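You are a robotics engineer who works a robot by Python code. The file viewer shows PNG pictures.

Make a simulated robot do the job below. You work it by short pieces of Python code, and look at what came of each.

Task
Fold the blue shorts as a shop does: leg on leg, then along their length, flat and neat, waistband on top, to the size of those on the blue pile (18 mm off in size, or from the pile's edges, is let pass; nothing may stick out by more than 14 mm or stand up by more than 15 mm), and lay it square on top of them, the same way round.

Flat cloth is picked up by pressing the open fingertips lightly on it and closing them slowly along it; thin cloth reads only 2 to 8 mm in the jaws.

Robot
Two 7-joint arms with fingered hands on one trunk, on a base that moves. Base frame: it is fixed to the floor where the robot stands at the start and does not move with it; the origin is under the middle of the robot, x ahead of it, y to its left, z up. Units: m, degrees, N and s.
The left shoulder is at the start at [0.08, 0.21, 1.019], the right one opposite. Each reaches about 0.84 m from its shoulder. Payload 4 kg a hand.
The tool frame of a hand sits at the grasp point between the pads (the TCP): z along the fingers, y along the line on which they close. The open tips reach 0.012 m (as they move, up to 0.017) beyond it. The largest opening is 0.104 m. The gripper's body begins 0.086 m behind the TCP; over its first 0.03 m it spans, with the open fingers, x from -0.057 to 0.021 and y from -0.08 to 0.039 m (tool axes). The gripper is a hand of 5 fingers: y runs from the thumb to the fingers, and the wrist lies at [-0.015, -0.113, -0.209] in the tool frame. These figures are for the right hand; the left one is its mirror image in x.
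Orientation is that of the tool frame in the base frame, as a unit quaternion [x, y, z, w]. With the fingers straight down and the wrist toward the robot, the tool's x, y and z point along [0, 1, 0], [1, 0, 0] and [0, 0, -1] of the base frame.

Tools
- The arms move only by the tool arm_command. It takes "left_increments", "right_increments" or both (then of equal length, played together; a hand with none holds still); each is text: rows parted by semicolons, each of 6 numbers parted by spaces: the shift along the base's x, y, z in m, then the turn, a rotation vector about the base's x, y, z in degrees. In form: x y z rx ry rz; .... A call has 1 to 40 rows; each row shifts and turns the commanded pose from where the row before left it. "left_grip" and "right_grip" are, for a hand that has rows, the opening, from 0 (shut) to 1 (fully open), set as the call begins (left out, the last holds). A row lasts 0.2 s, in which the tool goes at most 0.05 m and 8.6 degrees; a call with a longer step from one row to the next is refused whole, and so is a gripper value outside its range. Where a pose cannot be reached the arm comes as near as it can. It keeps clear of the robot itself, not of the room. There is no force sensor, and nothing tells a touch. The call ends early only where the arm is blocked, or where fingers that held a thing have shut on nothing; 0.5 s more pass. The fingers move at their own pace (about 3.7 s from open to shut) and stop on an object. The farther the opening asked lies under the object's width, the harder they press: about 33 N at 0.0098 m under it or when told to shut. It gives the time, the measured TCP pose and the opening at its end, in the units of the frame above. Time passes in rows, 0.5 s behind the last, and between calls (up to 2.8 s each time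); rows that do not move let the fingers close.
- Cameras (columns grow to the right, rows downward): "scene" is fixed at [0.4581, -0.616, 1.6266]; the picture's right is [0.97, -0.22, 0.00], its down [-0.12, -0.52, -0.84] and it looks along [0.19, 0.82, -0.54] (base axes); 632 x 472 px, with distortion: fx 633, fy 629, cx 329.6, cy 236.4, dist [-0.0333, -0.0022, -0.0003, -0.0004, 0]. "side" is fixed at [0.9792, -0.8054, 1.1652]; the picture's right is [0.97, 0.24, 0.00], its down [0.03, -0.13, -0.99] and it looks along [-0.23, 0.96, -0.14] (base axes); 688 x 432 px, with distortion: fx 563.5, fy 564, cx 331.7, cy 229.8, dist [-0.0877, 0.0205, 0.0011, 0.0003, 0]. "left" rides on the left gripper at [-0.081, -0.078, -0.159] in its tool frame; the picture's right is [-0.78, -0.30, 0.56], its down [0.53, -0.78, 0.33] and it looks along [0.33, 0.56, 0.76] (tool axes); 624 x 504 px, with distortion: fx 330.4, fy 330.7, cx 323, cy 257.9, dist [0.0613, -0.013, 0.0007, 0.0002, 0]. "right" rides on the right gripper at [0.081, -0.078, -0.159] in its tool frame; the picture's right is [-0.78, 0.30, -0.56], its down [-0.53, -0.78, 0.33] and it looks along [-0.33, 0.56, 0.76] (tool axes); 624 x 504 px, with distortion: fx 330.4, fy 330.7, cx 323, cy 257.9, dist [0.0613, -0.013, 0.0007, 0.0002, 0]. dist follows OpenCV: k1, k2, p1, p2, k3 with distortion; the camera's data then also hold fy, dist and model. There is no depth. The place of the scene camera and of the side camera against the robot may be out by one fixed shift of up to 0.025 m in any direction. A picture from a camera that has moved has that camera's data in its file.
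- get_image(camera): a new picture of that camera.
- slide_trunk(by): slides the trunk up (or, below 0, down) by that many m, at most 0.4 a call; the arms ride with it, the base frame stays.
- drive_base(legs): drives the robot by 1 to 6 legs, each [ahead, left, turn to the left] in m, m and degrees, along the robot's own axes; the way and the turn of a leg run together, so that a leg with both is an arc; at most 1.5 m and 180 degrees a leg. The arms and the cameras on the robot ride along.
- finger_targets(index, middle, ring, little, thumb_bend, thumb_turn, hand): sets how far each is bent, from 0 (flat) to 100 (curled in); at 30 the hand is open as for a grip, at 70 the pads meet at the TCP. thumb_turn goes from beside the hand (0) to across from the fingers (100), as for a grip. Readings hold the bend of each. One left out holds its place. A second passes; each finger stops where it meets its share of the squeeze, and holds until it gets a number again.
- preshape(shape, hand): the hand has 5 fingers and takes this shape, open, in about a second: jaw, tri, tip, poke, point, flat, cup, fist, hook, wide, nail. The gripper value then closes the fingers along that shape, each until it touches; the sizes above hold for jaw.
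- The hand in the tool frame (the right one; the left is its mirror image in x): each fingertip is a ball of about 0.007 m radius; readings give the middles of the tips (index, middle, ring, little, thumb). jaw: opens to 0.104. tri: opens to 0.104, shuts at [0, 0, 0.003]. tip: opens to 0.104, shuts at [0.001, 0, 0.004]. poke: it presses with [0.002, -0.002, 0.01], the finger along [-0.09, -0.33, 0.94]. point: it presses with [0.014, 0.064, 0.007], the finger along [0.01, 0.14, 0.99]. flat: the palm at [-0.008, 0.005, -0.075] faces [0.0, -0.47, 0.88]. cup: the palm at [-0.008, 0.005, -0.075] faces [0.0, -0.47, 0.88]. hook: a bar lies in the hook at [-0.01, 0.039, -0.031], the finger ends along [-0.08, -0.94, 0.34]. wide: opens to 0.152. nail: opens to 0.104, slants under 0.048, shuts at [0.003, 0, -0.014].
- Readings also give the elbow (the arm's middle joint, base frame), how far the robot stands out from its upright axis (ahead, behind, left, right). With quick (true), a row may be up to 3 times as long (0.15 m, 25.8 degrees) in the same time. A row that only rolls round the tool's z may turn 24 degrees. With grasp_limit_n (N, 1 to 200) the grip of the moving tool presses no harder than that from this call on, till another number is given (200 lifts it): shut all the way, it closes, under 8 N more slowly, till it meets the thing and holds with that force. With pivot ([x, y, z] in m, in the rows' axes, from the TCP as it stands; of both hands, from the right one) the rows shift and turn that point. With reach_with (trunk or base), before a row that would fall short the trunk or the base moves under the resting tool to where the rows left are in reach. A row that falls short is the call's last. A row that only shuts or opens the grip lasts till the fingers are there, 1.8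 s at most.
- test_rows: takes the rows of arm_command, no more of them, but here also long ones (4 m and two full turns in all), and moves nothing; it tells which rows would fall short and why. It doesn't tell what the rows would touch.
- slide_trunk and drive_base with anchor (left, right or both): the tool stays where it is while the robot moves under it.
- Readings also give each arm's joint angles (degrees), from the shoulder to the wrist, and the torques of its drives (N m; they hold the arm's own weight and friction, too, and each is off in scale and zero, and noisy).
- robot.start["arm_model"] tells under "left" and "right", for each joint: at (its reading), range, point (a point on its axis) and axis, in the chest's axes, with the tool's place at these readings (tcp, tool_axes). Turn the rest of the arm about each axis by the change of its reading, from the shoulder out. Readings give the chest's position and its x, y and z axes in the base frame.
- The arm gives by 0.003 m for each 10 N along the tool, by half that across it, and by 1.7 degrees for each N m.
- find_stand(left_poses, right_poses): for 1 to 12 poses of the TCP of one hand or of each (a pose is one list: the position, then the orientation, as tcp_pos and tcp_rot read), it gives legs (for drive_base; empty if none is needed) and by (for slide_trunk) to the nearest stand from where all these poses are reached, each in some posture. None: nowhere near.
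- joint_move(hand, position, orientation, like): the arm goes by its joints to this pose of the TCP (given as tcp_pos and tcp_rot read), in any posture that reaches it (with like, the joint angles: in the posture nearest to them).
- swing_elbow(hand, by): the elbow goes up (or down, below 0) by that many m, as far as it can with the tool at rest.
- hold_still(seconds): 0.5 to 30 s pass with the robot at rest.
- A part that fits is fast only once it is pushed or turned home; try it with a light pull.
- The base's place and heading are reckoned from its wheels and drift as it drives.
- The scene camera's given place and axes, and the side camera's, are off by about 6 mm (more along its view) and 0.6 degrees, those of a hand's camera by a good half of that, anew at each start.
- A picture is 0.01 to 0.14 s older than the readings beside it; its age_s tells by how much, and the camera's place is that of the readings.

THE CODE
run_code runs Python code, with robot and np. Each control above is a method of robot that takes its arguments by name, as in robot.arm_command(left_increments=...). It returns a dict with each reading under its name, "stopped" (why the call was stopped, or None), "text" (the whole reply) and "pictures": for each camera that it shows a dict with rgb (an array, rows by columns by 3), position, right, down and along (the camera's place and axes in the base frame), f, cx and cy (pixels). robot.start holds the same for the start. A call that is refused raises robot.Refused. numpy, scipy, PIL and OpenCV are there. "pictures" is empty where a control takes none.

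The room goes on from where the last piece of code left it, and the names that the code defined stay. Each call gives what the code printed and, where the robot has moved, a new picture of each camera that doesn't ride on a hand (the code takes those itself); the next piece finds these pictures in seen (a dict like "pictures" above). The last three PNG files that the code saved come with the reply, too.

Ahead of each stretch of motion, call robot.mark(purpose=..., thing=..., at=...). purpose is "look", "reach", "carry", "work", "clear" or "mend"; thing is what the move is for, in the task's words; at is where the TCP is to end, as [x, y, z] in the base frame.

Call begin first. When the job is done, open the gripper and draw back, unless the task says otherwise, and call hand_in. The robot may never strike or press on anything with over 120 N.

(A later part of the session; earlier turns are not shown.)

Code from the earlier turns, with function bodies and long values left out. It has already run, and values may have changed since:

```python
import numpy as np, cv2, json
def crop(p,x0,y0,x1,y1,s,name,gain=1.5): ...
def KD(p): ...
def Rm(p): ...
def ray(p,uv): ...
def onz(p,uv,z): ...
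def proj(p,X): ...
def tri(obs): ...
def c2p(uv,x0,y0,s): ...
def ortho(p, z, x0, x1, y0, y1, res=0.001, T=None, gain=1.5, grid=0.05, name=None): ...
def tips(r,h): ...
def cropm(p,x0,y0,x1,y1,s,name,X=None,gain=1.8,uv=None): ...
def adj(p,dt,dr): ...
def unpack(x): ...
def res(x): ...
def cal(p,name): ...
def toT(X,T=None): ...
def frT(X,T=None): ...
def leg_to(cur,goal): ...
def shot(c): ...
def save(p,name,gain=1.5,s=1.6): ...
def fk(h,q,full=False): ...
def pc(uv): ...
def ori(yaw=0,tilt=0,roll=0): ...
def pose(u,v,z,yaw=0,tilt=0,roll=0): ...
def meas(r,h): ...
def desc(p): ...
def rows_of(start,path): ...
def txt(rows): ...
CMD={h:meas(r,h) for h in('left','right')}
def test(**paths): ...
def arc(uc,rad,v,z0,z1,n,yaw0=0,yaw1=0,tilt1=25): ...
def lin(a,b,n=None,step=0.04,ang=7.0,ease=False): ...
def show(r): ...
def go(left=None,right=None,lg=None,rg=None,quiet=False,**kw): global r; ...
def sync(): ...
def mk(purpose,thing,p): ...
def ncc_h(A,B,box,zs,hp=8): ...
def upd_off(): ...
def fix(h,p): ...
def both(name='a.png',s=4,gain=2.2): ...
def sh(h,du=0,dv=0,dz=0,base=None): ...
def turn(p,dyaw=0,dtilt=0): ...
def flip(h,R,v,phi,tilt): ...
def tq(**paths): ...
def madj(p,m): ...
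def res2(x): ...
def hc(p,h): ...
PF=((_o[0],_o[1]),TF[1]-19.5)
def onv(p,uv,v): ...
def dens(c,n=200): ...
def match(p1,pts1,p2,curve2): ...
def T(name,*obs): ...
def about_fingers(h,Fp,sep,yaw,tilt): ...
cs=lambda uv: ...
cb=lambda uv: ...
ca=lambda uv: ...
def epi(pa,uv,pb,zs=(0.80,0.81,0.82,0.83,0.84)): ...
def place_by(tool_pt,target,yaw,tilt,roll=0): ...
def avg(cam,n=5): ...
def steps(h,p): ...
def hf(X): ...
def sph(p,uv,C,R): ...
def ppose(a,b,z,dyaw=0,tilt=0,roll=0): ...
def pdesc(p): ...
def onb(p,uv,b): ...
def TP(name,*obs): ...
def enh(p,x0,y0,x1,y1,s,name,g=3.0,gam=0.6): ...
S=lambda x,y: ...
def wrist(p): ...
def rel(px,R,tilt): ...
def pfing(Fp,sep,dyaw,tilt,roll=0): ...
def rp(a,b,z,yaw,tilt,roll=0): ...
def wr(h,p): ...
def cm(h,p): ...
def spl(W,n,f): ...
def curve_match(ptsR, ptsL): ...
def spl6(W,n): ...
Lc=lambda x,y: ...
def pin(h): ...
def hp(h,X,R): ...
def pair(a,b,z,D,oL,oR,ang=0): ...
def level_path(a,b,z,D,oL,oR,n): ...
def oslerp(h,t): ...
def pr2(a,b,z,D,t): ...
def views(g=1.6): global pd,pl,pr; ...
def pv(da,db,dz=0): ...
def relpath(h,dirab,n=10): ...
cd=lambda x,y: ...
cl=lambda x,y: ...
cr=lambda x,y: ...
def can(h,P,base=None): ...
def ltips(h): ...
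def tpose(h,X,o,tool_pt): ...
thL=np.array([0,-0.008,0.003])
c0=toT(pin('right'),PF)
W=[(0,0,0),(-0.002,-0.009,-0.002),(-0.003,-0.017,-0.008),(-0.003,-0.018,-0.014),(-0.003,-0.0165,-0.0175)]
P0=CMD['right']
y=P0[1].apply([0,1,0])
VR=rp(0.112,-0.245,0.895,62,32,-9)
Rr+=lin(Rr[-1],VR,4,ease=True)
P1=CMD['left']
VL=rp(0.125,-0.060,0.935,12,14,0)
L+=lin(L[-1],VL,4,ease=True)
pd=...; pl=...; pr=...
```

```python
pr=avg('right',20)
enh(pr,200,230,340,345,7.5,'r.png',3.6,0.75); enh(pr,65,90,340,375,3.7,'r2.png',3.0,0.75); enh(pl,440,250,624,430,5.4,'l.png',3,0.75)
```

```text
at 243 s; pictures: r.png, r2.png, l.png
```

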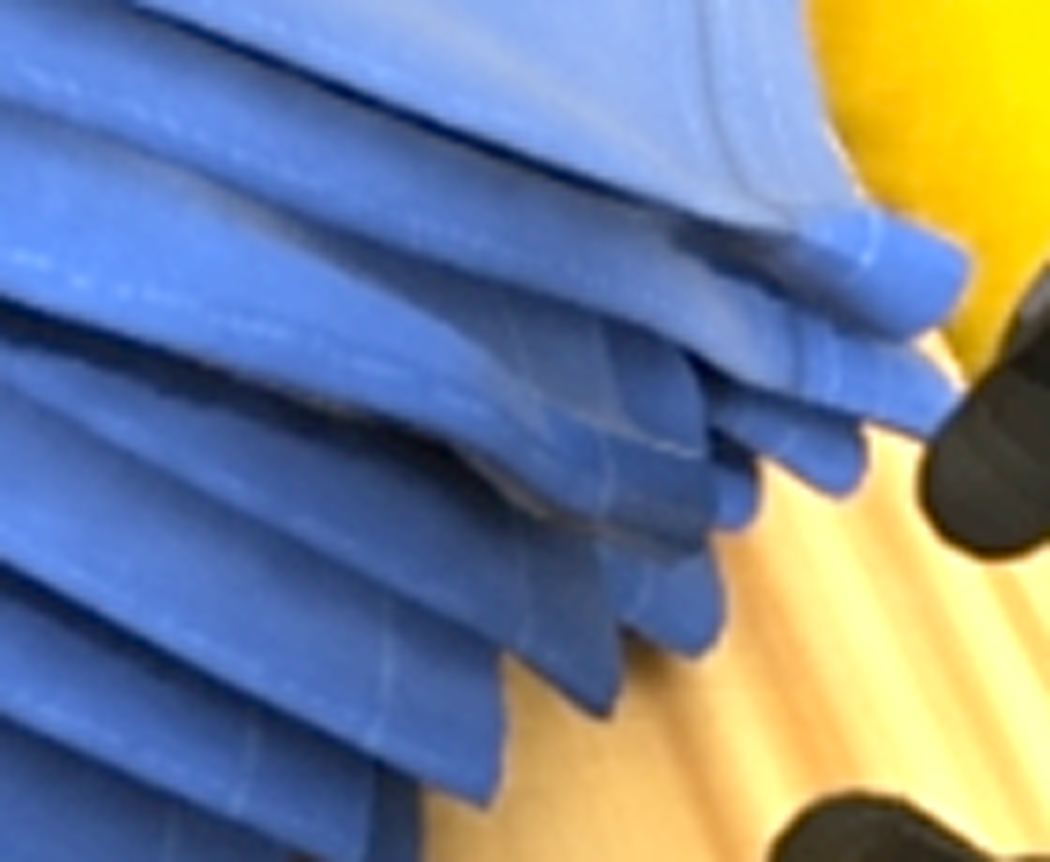

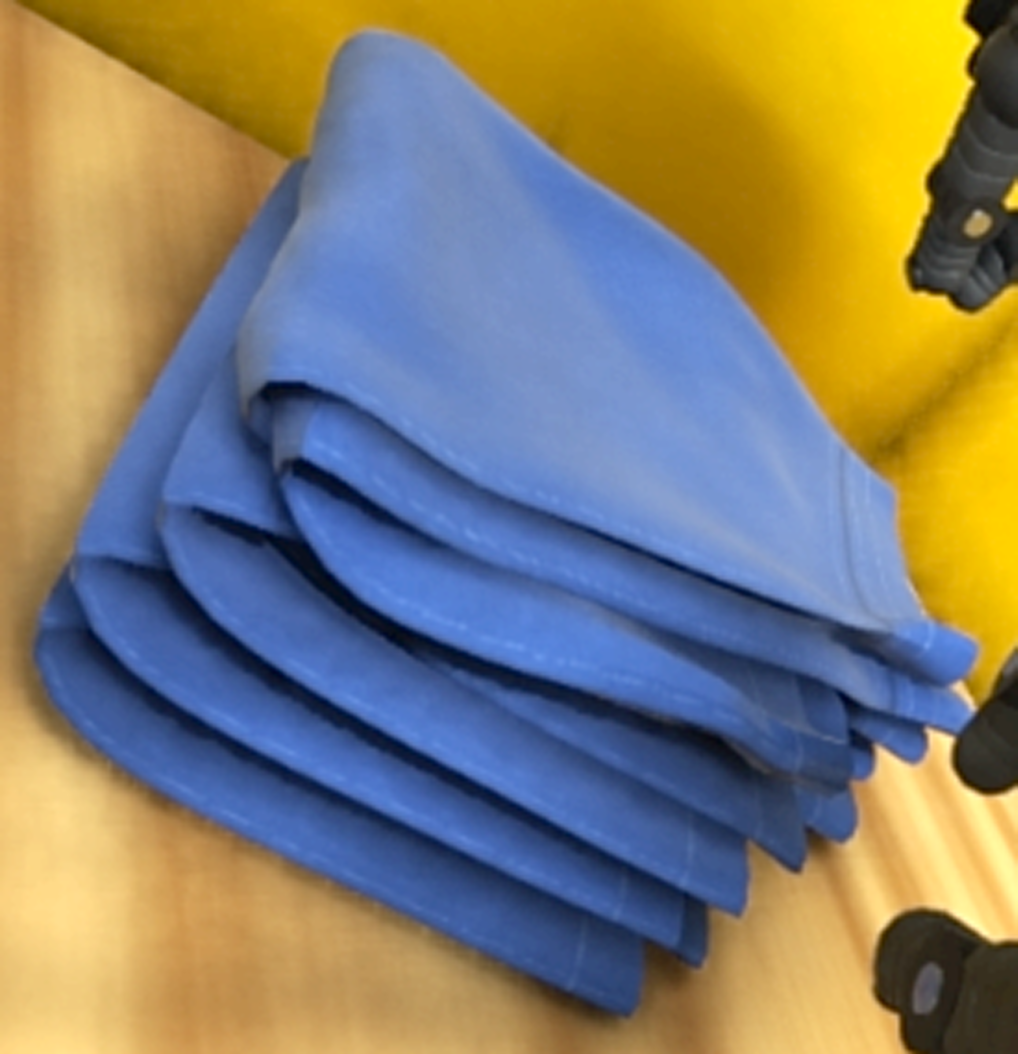

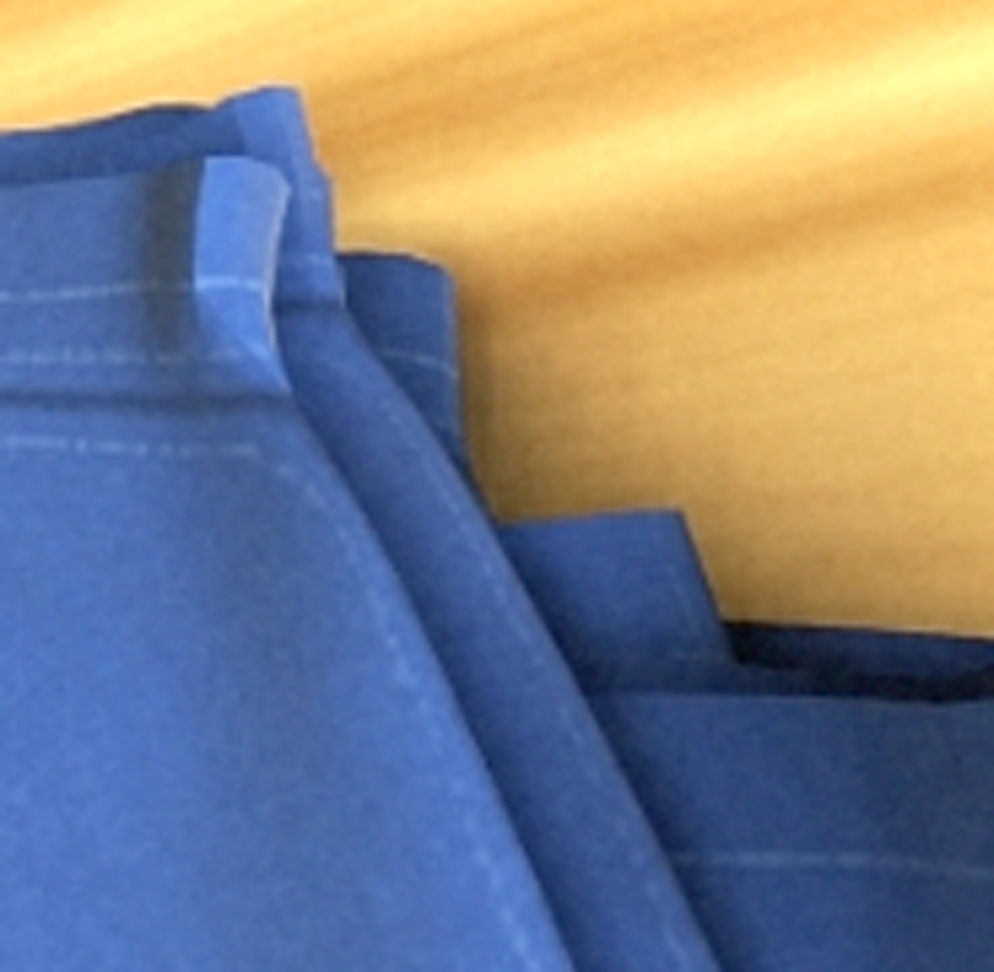

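```python
cl=lambda x,y:(pl,c2p((x,y),440,250,5.4)); cr=lambda x,y:(pr,c2p((x,y),200,230,7.5))
for q in((688,352),(698,385),(703,420),(706,445)): TP('low corner %s'%(q,),cl(682,512),cr(*q))
def epi(p1,uv,p2,zs,x0,y0,s):
    for z in zs:
        X=onz(p1,uv,z)[0]; q=np.array(proj(p2,X)).ravel(); print(z,np.round(toT(X,PF),4),np.round((q-[x0,y0]+0.5)*s))
print('corner'); epi(*cl(682,512),pr,(0.84,0.845,0.85,0.855,0.86,0.865),200,230,7.5)
print('side edge'); epi(*cl(728,650),pr,(0.84,0.845,0.85,0.855,0.86,0.865),200,230,7.5)
print('upper hem end'); epi(*cl(800,697),pr,(0.845,0.85,0.855,0.86),200,230,7.5); epi(*cl(985,700),pr,(0.845,0.85,0.855,0.86,0.865),200,230,7.5)
TP('wcrest end',cl(245,158),cr(963,255)); TP('wcrest stitch',cl(235,282),cr(880,215)); TP('wseam',cl(290,398),cr(785,228)); TP('w low',cl(288,195),cr(905,338))
for nm,q,b in(('upper corner',(706,540),-0.2),('upper crest',(700,458),-0.195),('ridge',(450,325),-0.18),('ridge',(250,200),-0.175)): print(nm,onb(*cr(*q),b))
```

```text
low corner (688, 352) [ 0.1353 -0.1632  0.8625] [0.0048 0.0048]
low corner (698, 385) [ 0.1377 -0.1635  0.8598] [0.0032 0.0032]
low corner (703, 420) [ 0.1402 -0.1637  0.8564] [0.0019 0.0019]
low corner (706, 445) [ 0.142  -0.1638  0.8539] [0.0009 0.0009]
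corner
0.84 [ 0.1477 -0.1625  0.84  ] [664. 533.]
0.845 [ 0.146  -0.1631  0.845 ] [683. 505.]
0.85 [ 0.1442 -0.1637  0.85  ] [703. 478.]
0.855 [ 0.1424 -0.1643  0.855 ] [723. 449.]
0.86 [ 0.1406 -0.165   0.86  ] [743. 420.]
0.865 [ 0.1388 -0.1656  0.865 ] [764. 391.]
side edge
0.84 [ 0.1334 -0.1655  0.84  ] [578. 499.]
0.845 [ 0.1319 -0.166   0.845 ] [599. 471.]
0.85 [ 0.1305 -0.1666  0.85  ] [620. 442.]
0.855 [ 0.129  -0.1672  0.855 ] [642. 414.]
0.86 [ 0.1275 -0.1677  0.86  ] [664. 384.]
0.865 [ 0.1261 -0.1683  0.865 ] [686. 354.]
upper hem end
0.845 [ 0.1281 -0.1713  0.845 ] [578. 488.]
0.85 [ 0.1267 -0.1717  0.85  ] [600. 459.]
0.855 [ 0.1253 -0.1722  0.855 ] [623. 429.]
0.86 [ 0.124  -0.1726  0.86  ] [646. 399.]
0.845 [ 0.1299 -0.1844  0.845 ] [602. 580.]
0.85 [ 0.1285 -0.1846  0.85  ] [624. 549.]
0.855 [ 0.1271 -0.1848  0.855 ] [647. 517.]
0.86 [ 0.1256 -0.1849  0.86  ] [670. 484.]
0.865 [ 0.1242 -0.1851  0.865 ] [694. 451.]
wcrest end [ 0.1718 -0.1291  0.8783] [0.0009 0.0009]
wcrest stitch [ 0.1581 -0.1282  0.8754] [0.0003 0.0003]
wseam [ 0.1475 -0.132   0.8679] [0.0004 0.0004]
w low [ 0.1749 -0.1298  0.864 ] [0.0003 0.0003]
upper corner [ 0.1224 -0.2     0.8659]
upper crest [ 0.1179 -0.195   0.8706]
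ridge [ 0.0963 -0.18    0.8596]
ridge [ 0.0739 -0.175   0.8569]
at 243 s; pictures: none, as the robot has not moved
```

```python
for q in((510,522),(600,515),(640,513)): print(q); epi(*cl(*q),pr,(0.85,0.855,0.86,0.865),200,230,7.5)
enh(pr,265,262,310,305,22,'r.png',5,0.8); enh(pl,520,335,600,390,12,'l.png',4.5,0.8)
for yaw in (62,70,78):
    for tilt in (30,38,46):
        print(yaw,tilt,[ (ro,int(can('right',rp(0.139,-0.160,0.856,yaw,tilt,ro)))) for ro in (-5,-12,-20,-28)])
```

```text
(510, 522)
0.85 [ 0.1418 -0.1489  0.85  ] [673. 384.]
0.855 [ 0.14   -0.1499  0.855 ] [692. 358.]
0.86 [ 0.1383 -0.1508  0.86  ] [712. 331.]
0.865 [ 0.1366 -0.1518  0.865 ] [733. 304.]
(600, 515)
0.85 [ 0.1432 -0.1568  0.85  ] [690. 434.]
0.855 [ 0.1415 -0.1576  0.855 ] [710. 407.]
0.86 [ 0.1397 -0.1584  0.86  ] [730. 379.]
0.865 [ 0.138  -0.1592  0.865 ] [750. 351.]
(640, 513)
0.85 [ 0.1438 -0.1602  0.85  ] [697. 456.]
0.855 [ 0.142  -0.1609  0.855 ] [716. 428.]
0.86 [ 0.1402 -0.1617  0.86  ] [737. 400.]
0.865 [ 0.1385 -0.1624  0.865 ] [757. 371.]
62 30 [(-5, 0), (-12, 1), (-20, 1), (-28, 0)]
62 38 [(-5, 1), (-12, 1), (-20, 1), (-28, 0)]
62 46 [(-5, 0), (-12, 1), (-20, 1), (-28, 0)]
70 30 [(-5, 0), (-12, 0), (-20, 1), (-28, 1)]
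70 38 [(-5, 0), (-12, 1), (-20, 1), (-28, 1)]
70 46 [(-5, 0), (-12, 0), (-20, 1), (-28, 0)]
78 30 [(-5, 0), (-12, 0), (-20, 0), (-28, 1)]
78 38 [(-5, 0), (-12, 0), (-20, 1), (-28, 1)]
78 46 [(-5, 0), (-12, 0), (-20, 0), (-28, 0)]
at 243 s; pictures: scene, side, r.png, l.png
```

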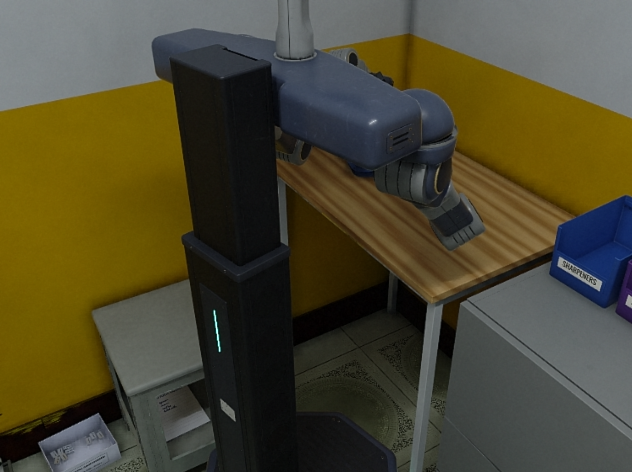

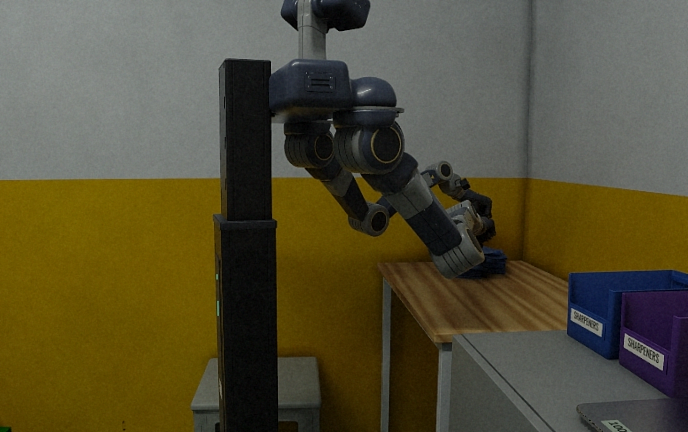

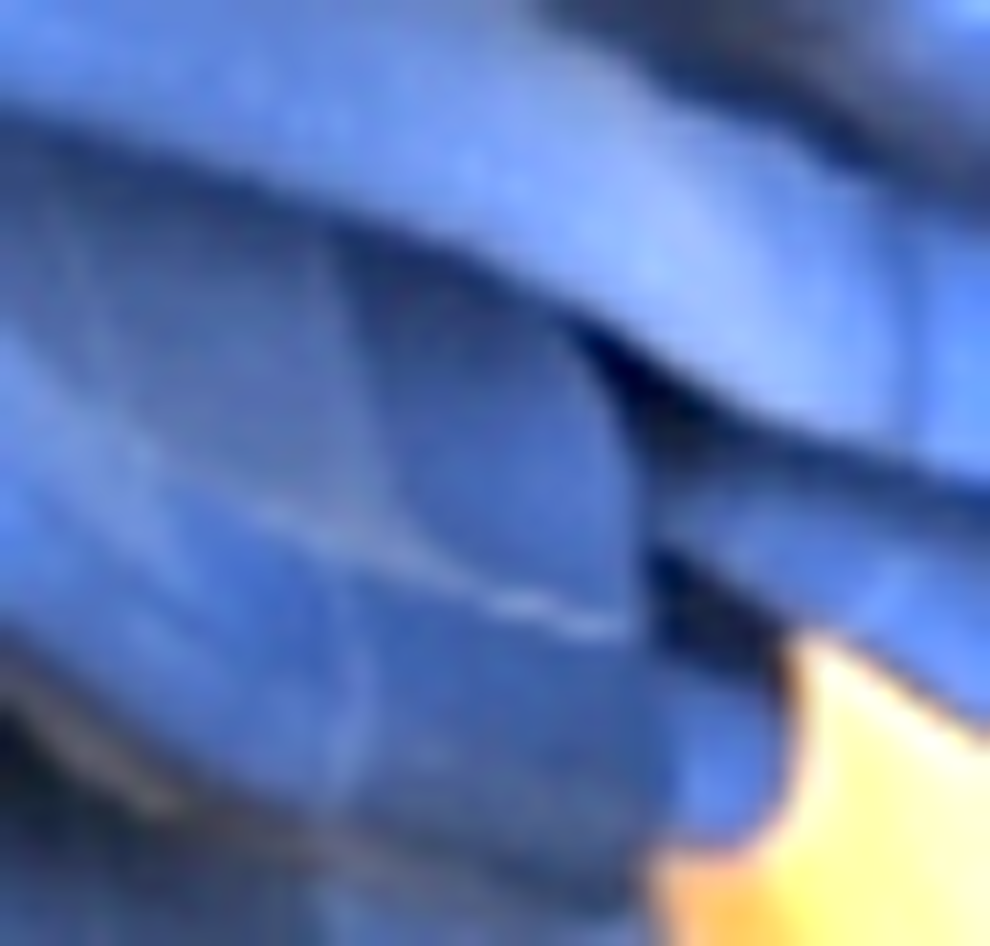

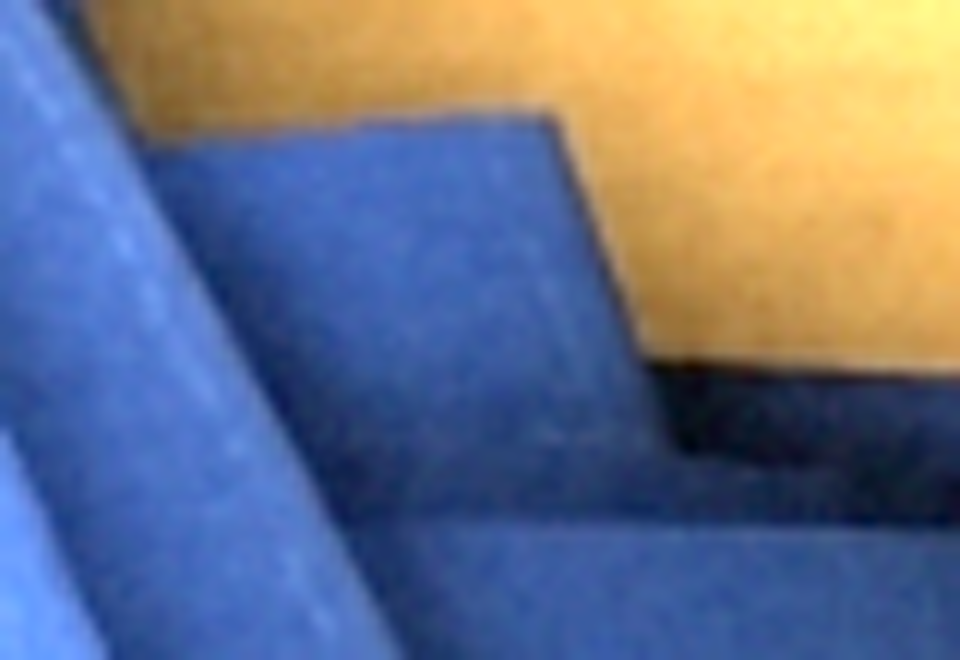

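```python
pl1=pl
VL=rp(0.075,0.000,0.935,4,13,0)
L=lin(CMD['left'],VL,5,ease=True); print(np.round(wr('left',VL),3),np.round(desc(VL),3))
if tq(left=L):
    mk('look','centre edge of the blue shorts',VL)
    go(left=L); pl=avg('left',10); save(pl,'l.png',2.5); ortho(pl,0.85,-0.04,0.24,-0.2,0.05,0.0003,PF,gain=3,name='o.png'); print(toT(pl['position'],PF))
```

```text
[0.142 0.693 1.113] [ 0.3    0.689  0.935  4.    13.    -0.   ]
every row is in reach
t 244.5 stopped None
left [ 0.2991  0.6898  0.9374  3.7467 13.2213 -0.1283] err [-0.6  0.3  2.4] w 0.0 bend [70.0, 96.0, 98.0, 99.0, 67.0, 100.0] elbow [-0.076  0.502  1.027]
    q [34.7, 61.2, -6.7, 42.9, -142.0, 64.3, 138.1] tq [0.61, 16.27, 0.97, 6.15, 0.57, -0.88, 0.01]
right [ 0.2514  0.4447  0.8964 62.144  31.7886 -9.0894] err [-1.4 -1.5  1.4] w 0.024 bend [61.0, 93.0, 95.0, 96.0, 61.0, 100.0] elbow [ 0.035 -0.011  0.975]
    q [-15.2, 47.3, -48.7, 59.9, 6.1, -28.3, 21.1] tq [0.06, 16.51, 1.88, 7.13, -0.21, 0.78, -0.03]
[-0.0015 -0.1205  1.0754]
at 244 s; pictures: scene, side, l.png, o.png
```

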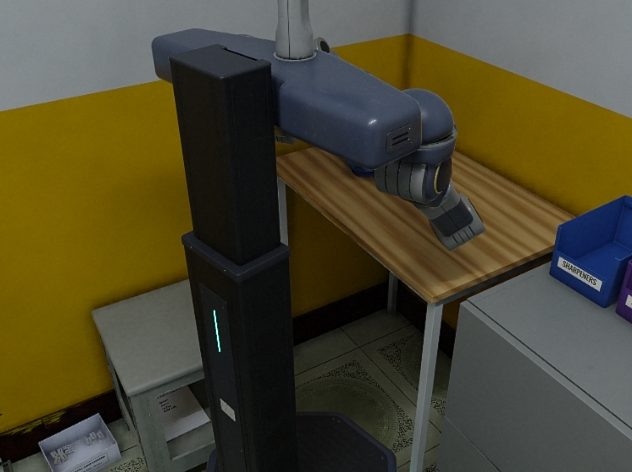

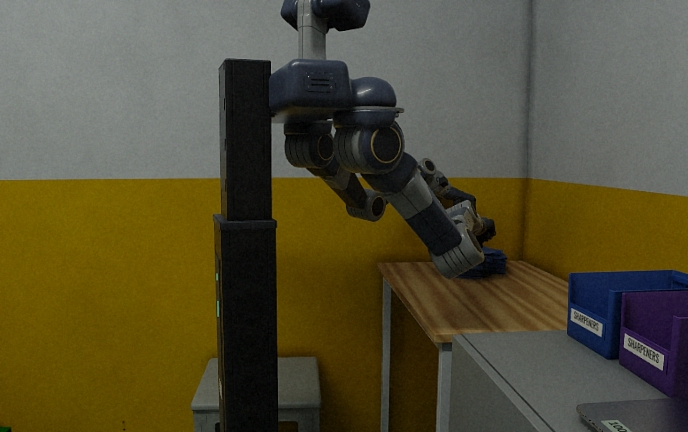

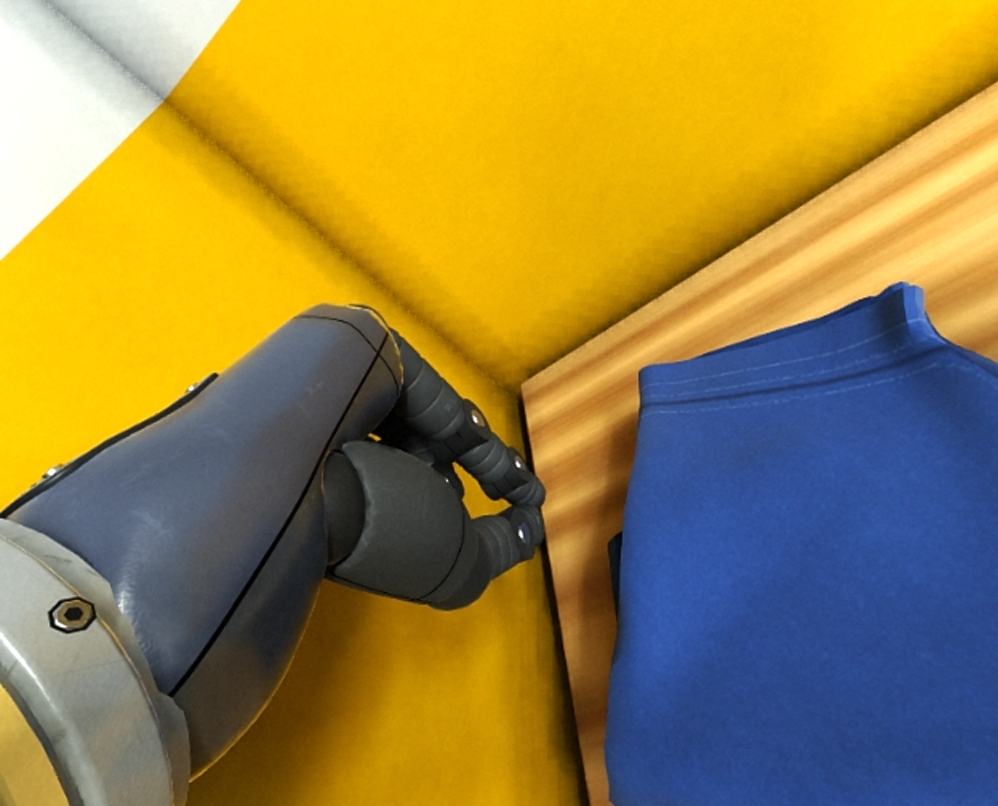

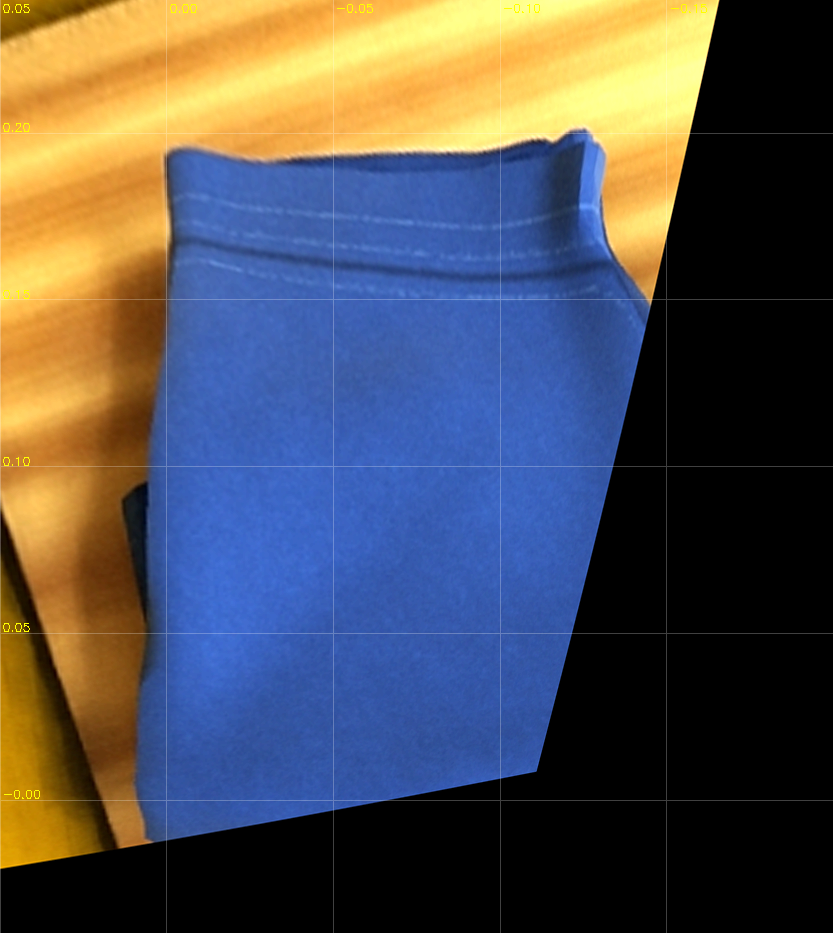

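```python
th=np.array([0,-0.008,0.003])
for X in((0.149,-0.172,0.840),(0.148,-0.160,0.839),(0.138,-0.160,0.853)):
    print(X)
    for yaw in (62,68,74):
        for tilt in (34,40):
            print('  ',yaw,tilt,[ (ro,int(can('right',tpose('right',X,(yaw,tilt,ro),th)))) for ro in (-8,-14,-20,-26)])
```

```text
(0.149, -0.172, 0.84)
   62 34 [(-8, 0), (-14, 1), (-20, 1), (-26, 0)]
   62 40 [(-8, 1), (-14, 1), (-20, 1), (-26, 0)]
   68 34 [(-8, 0), (-14, 1), (-20, 1), (-26, 1)]
   68 40 [(-8, 0), (-14, 1), (-20, 1), (-26, 1)]
   74 34 [(-8, 0), (-14, 0), (-20, 1), (-26, 1)]
   74 40 [(-8, 0), (-14, 0), (-20, 1), (-26, 1)]
(0.148, -0.16, 0.839)
   62 34 [(-8, 0), (-14, 0), (-20, 0), (-26, 0)]
   62 40 [(-8, 0), (-14, 0), (-20, 0), (-26, 0)]
   68 34 [(-8, 0), (-14, 0), (-20, 0), (-26, 0)]
   68 40 [(-8, 0), (-14, 0), (-20, 0), (-26, 0)]
   74 34 [(-8, 0), (-14, 0), (-20, 0), (-26, 0)]
   74 40 [(-8, 0), (-14, 0), (-20, 0), (-26, 0)]
(0.138, -0.16, 0.853)
   62 34 [(-8, 0), (-14, 0), (-20, 0), (-26, 0)]
   62 40 [(-8, 0), (-14, 1), (-20, 0), (-26, 0)]
   68 34 [(-8, 0), (-14, 0), (-20, 0), (-26, 0)]
   68 40 [(-8, 0), (-14, 0), (-20, 1), (-26, 0)]
   74 34 [(-8, 0), (-14, 0), (-20, 0), (-26, 0)]
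   74 40 [(-8, 0), (-14, 0), (-20, 0), (-26, 1)]
at 244 s; pictures: scene, side
```

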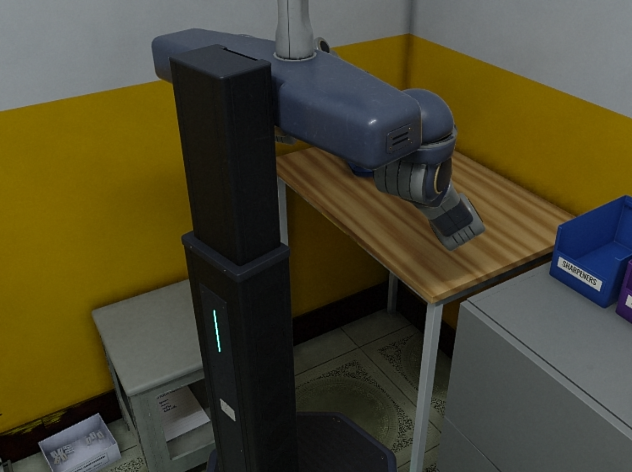

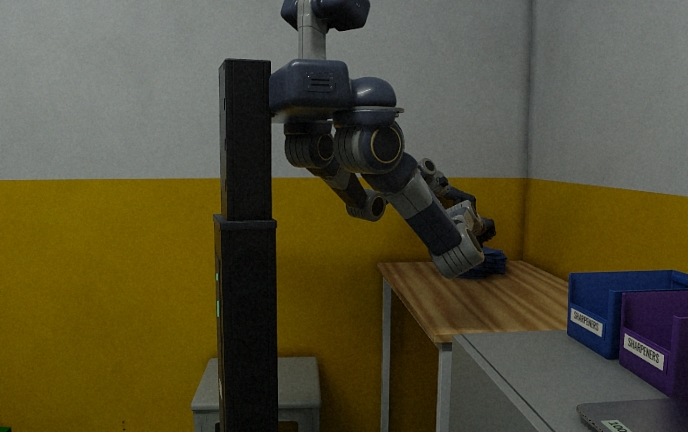

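```python
mk('reach','hem of the lower leg of the blue shorts',rp(0.147,-0.155,0.845,68,40,-14))
r=robot.slide_trunk(by=-0.06,anchor='both'); print(r['stopped'],r['chest position'])
for h in('left','right'): print(h,np.round(desc(meas(r,h)),4),np.round(toT(r[h+'_elbow']),3),np.round((meas(r,h)[0]-CMD[h][0])*1000,1))
r=robot.finger_targets(index=38,thumb_bend=70,hand='right'); print(r['right_bend'],np.round(ltips('right'),4))
for X in((0.148,-0.160,0.839),(0.138,-0.160,0.853)):
    print(X)
    for yaw in (68,76,84):
        for tilt in (38,46):
            print('  ',yaw,tilt,[ (ro,int(can('right',tpose('right',X,(yaw,tilt,ro),th)))) for ro in (0,-6,-12,-18,-24)])
```

```text
None [0.6177, 0.3394, 1.1289]
left [ 0.299   0.6892  0.9374  3.8977 13.1542 -0.0499] [-0.068  0.512  0.99 ] [-0.6 -0.4  2.4]
right [ 0.2516  0.4445  0.8973 62.1513 31.8982 -9.0819] [ 0.052 -0.009  0.935] [-0.6 -2.   2.3]
[43.0, 93.0, 95.0, 96.0, 71.0, 100.0] [[ 0.0049  0.0405  0.0055]
 [-0.0088 -0.0036 -0.0471]
 [-0.0242 -0.0076 -0.0555]
 [-0.0364 -0.0078 -0.0621]
 [ 0.0017 -0.0079  0.0031]]
(0.148, -0.16, 0.839)
   68 38 [(0, 0), (-6, 1), (-12, 1), (-18, 1), (-24, 1)]
   68 46 [(0, 0), (-6, 1), (-12, 1), (-18, 1), (-24, 1)]
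   76 38 [(0, 0), (-6, 0), (-12, 1), (-18, 1), (-24, 1)]
   76 46 [(0, 0), (-6, 0), (-12, 1), (-18, 1), (-24, 1)]
   84 38 [(0, 0), (-6, 0), (-12, 0), (-18, 1), (-24, 1)]
   84 46 [(0, 0), (-6, 0), (-12, 0), (-18, 0), (-24, 1)]
(0.138, -0.16, 0.853)
   68 38 [(0, 1), (-6, 1), (-12, 1), (-18, 1), (-24, 1)]
   68 46 [(0, 1), (-6, 1), (-12, 1), (-18, 1), (-24, 1)]
   76 38 [(0, 0), (-6, 1), (-12, 1), (-18, 1), (-24, 1)]
   76 46 [(0, 0), (-6, 1), (-12, 1), (-18, 1), (-24, 1)]
   84 38 [(0, 0), (-6, 0), (-12, 0), (-18, 1), (-24, 1)]
   84 46 [(0, 0), (-6, 0), (-12, 0), (-18, 1), (-24, 1)]
at 247 s; pictures: scene, side
```

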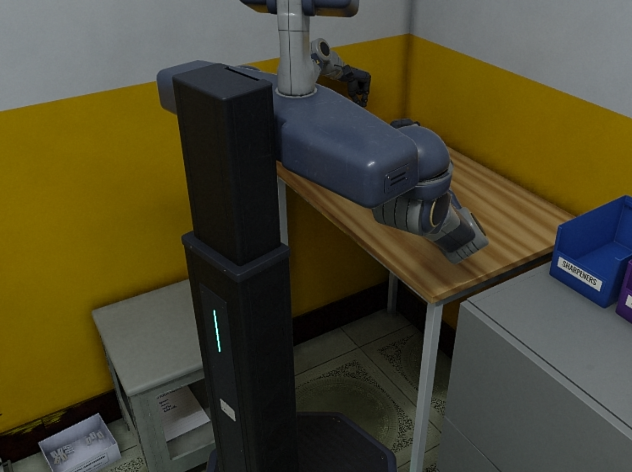

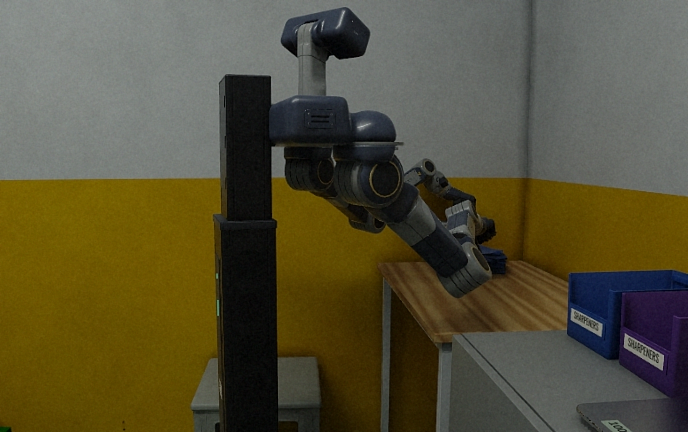

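```python
upd_off()
oR=(70,42,-8); oL=(4,15,0); th=np.array([0.0015,-0.008,0.003])
R1=tpose('right',(0.150,-0.200,0.868),oR,th); R2=tpose('right',(0.1505,-0.176,0.8445),oR,th)
L1=tpose('left',(0.140,-0.016,0.892),oL,thL); L2=tpose('left',(0.141,-0.016,0.8548),oL,thL)
Rr=lin(CMD['right'],R1,5,ease=True)+lin(R1,R2,6,ease=True); L=lin(CMD['left'],L1,5,ease=True)+lin(L1,L2,6,ease=True)
print(steps('left',L),steps('right',Rr))
if tq(left=L,right=Rr):
    go(left=L,right=Rr)
    for h in('left','right'): print(h,np.round([toT(x,PF) for x in tips(r,h)[[0,4]]],4))
    pr=avg('right',16); enh(pr,230,230,400,400,6,'r.png',5.5,0.7); save(pr,'r2.png',2.5); pl=avg('left',6); save(pl,'l.png',2.8)
```

```text
(0.48721547040635943, np.float64(0.020250204236970243)) (3.2177906500183036, np.float64(0.016507298002788454))
every row is in reach
t 250.0 stopped None
left [ 0.3648  0.6529  0.8609  3.7719 14.9753 -0.0635] err [ 0.6 -0.1  2.6] w 0.0 bend [71.0, 100.0, 100.0, 100.0, 71.0, 100.0] elbow [-0.046  0.485  0.986]
    q [27.3, 65.4, -7.7, 30.6, -141.5, 52.6, 138.8] tq [0.66, 15.55, 0.59, 6.08, 0.21, -0.66, 0.01]
right [ 0.3181  0.5015  0.8532 70.1857 41.9184 -8.3793] err [ 2.4 -1.8  2.4] w 0.0442 bend [38.0, 93.0, 95.0, 96.0, 67.0, 100.0] elbow [0.088 0.047 1.038]
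    q [-21.7, 71.8, -98.5, 22.1, 57.4, 11.3, 25.3] tq [-3.26, 19.95, 1.26, 1.84, 0.11, 0.83, 0.08]
left [[ 0.1514 -0.0138  0.859 ]
 [ 0.1434 -0.0095  0.8585]]
right [[ 0.1498 -0.1319  0.8809]
 [ 0.1568 -0.1772  0.8451]]
at 250 s; pictures: scene, side, r.png, r2.png, l.png
```

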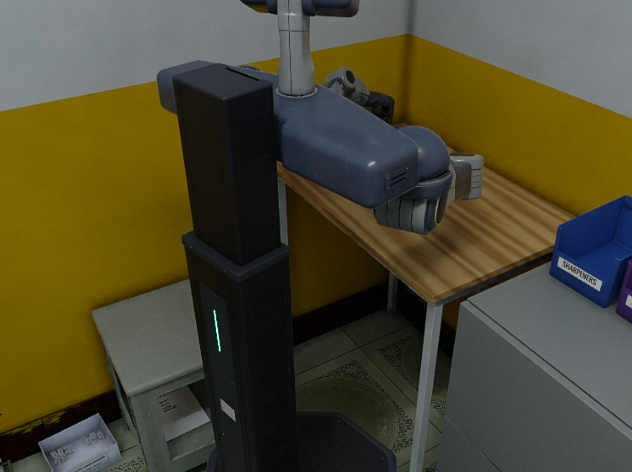

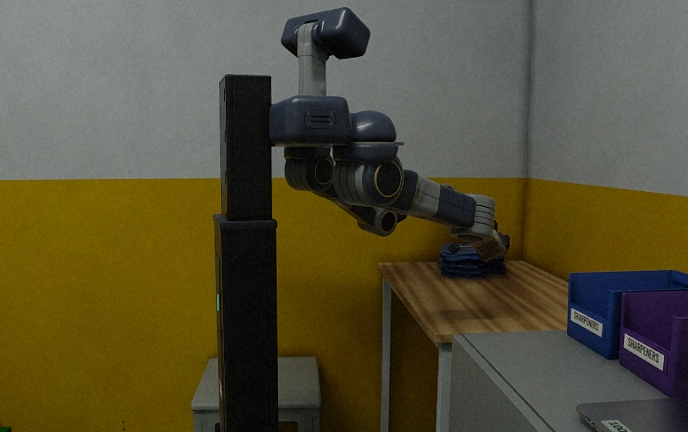

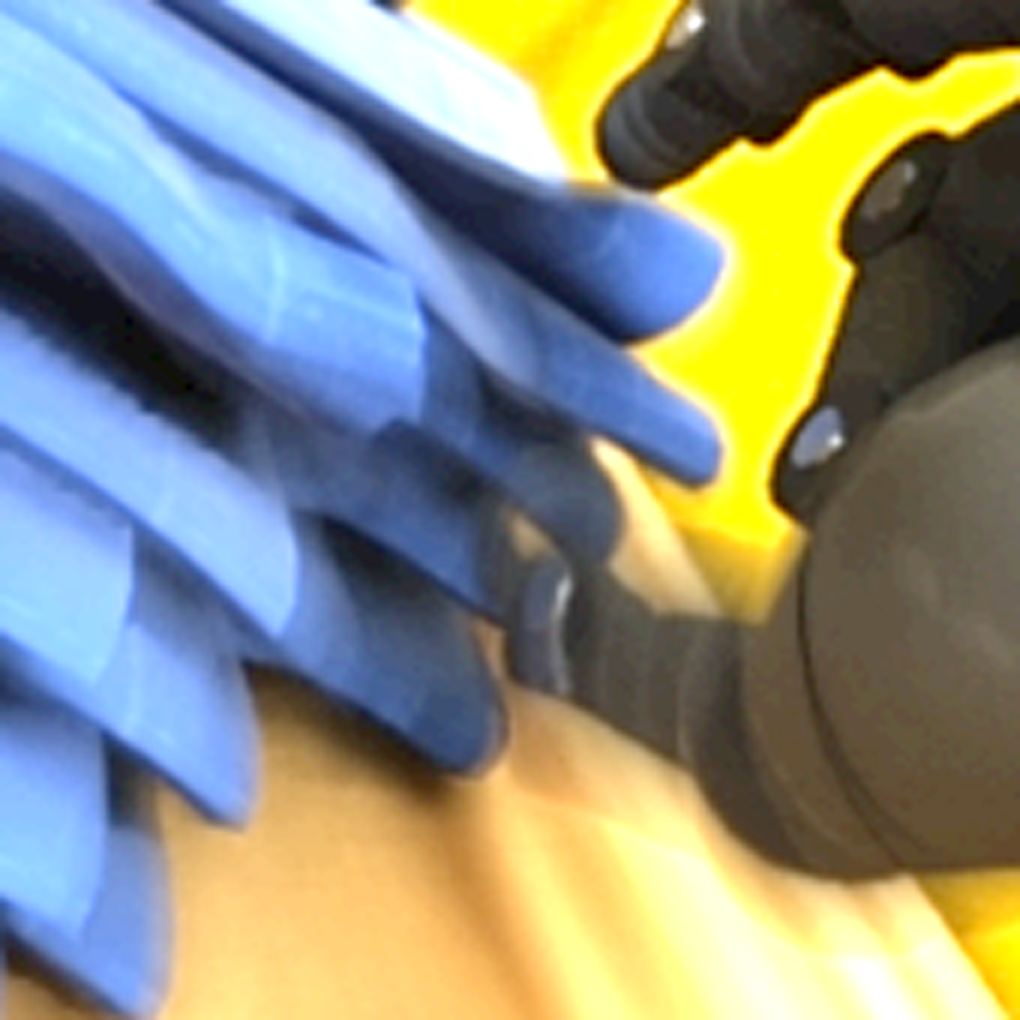

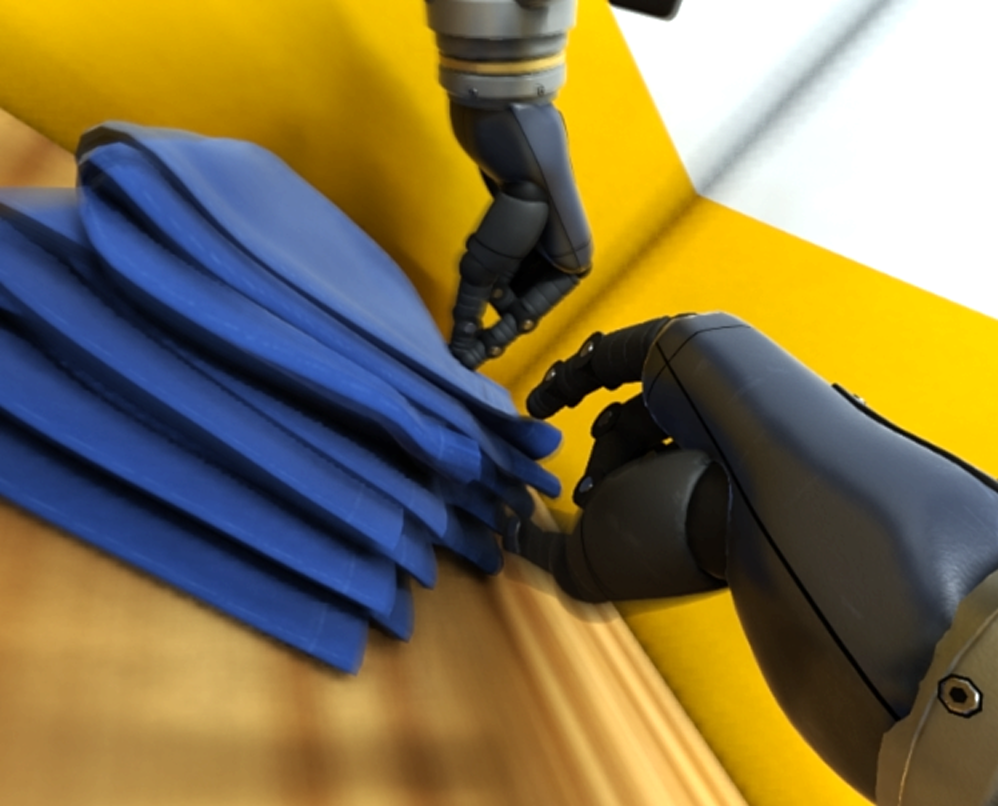

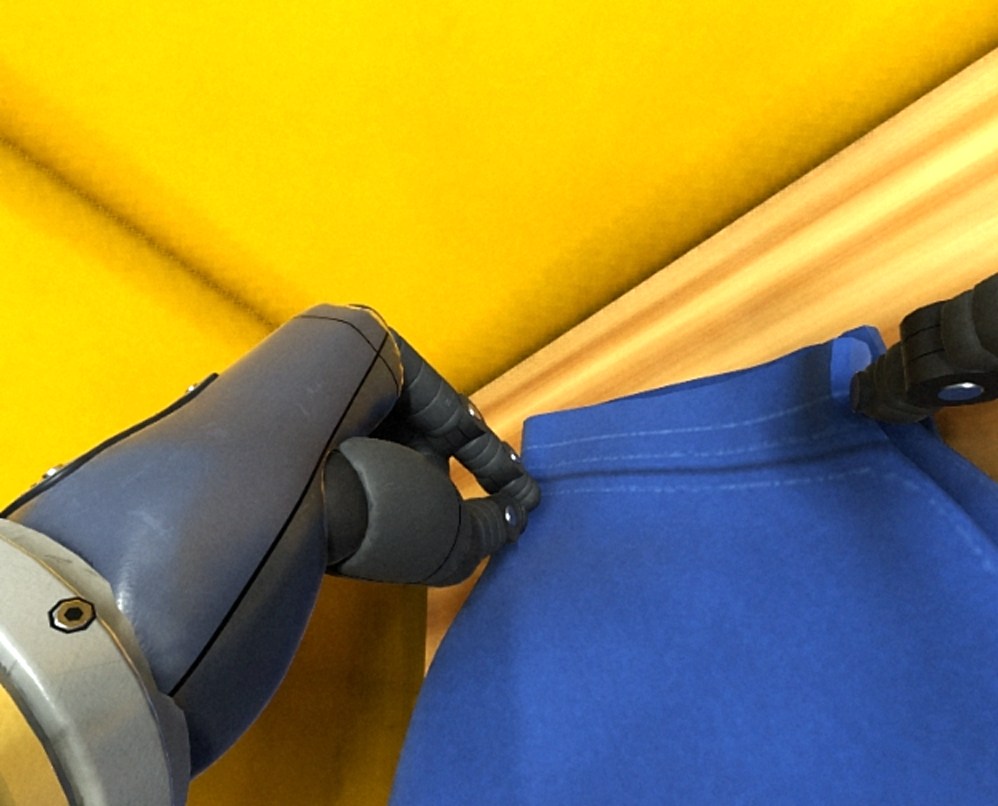

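```python
q=robot.get_image(camera='right'); print([k for k in q.keys()][:40])
pr=avg('right',10); enh(pr,230,230,400,400,6,'r.png',4.5,0.7); save(pr,'r2.png',2.5)
r=robot.get_image(camera='right') if 'right_tcp_pos' in q else r
show(r); print(np.round([toT(x,PF) for x in tips(r,'right')[[0,4]]],4), np.round(ltips('right')[[0,4]],4))
pd=avg('side',8); enh(pd,435,232,515,285,13,'d.png',3.0,0.75)
```

```text
['stopped', 'text', 'taken', 'pictures']
t 250.0 stopped None
left [ 0.3648  0.6529  0.8609  3.7719 14.9753 -0.0635] err [ 0.6 -0.1  2.6] w 0.0 bend [71.0, 100.0, 100.0, 100.0, 71.0, 100.0] elbow [-0.046  0.485  0.986]
    q [27.3, 65.4, -7.7, 30.6, -141.5, 52.6, 138.8] tq [0.66, 15.55, 0.59, 6.08, 0.21, -0.66, 0.01]
right [ 0.3181  0.5015  0.8532 70.1857 41.9184 -8.3793] err [ 2.4 -1.8  2.4] w 0.0442 bend [38.0, 93.0, 95.0, 96.0, 67.0, 100.0] elbow [0.088 0.047 1.038]
    q [-21.7, 71.8, -98.5, 22.1, 57.4, 11.3, 25.3] tq [-3.26, 19.95, 1.26, 1.84, 0.11, 0.83, 0.08]
[[ 0.1498 -0.1319  0.8809]
 [ 0.1568 -0.1772  0.8451]] [[ 0.0062  0.0476  0.0046]
 [-0.0015 -0.01    0.0021]]
at 250 s; pictures: r.png, r2.png, d.png
```

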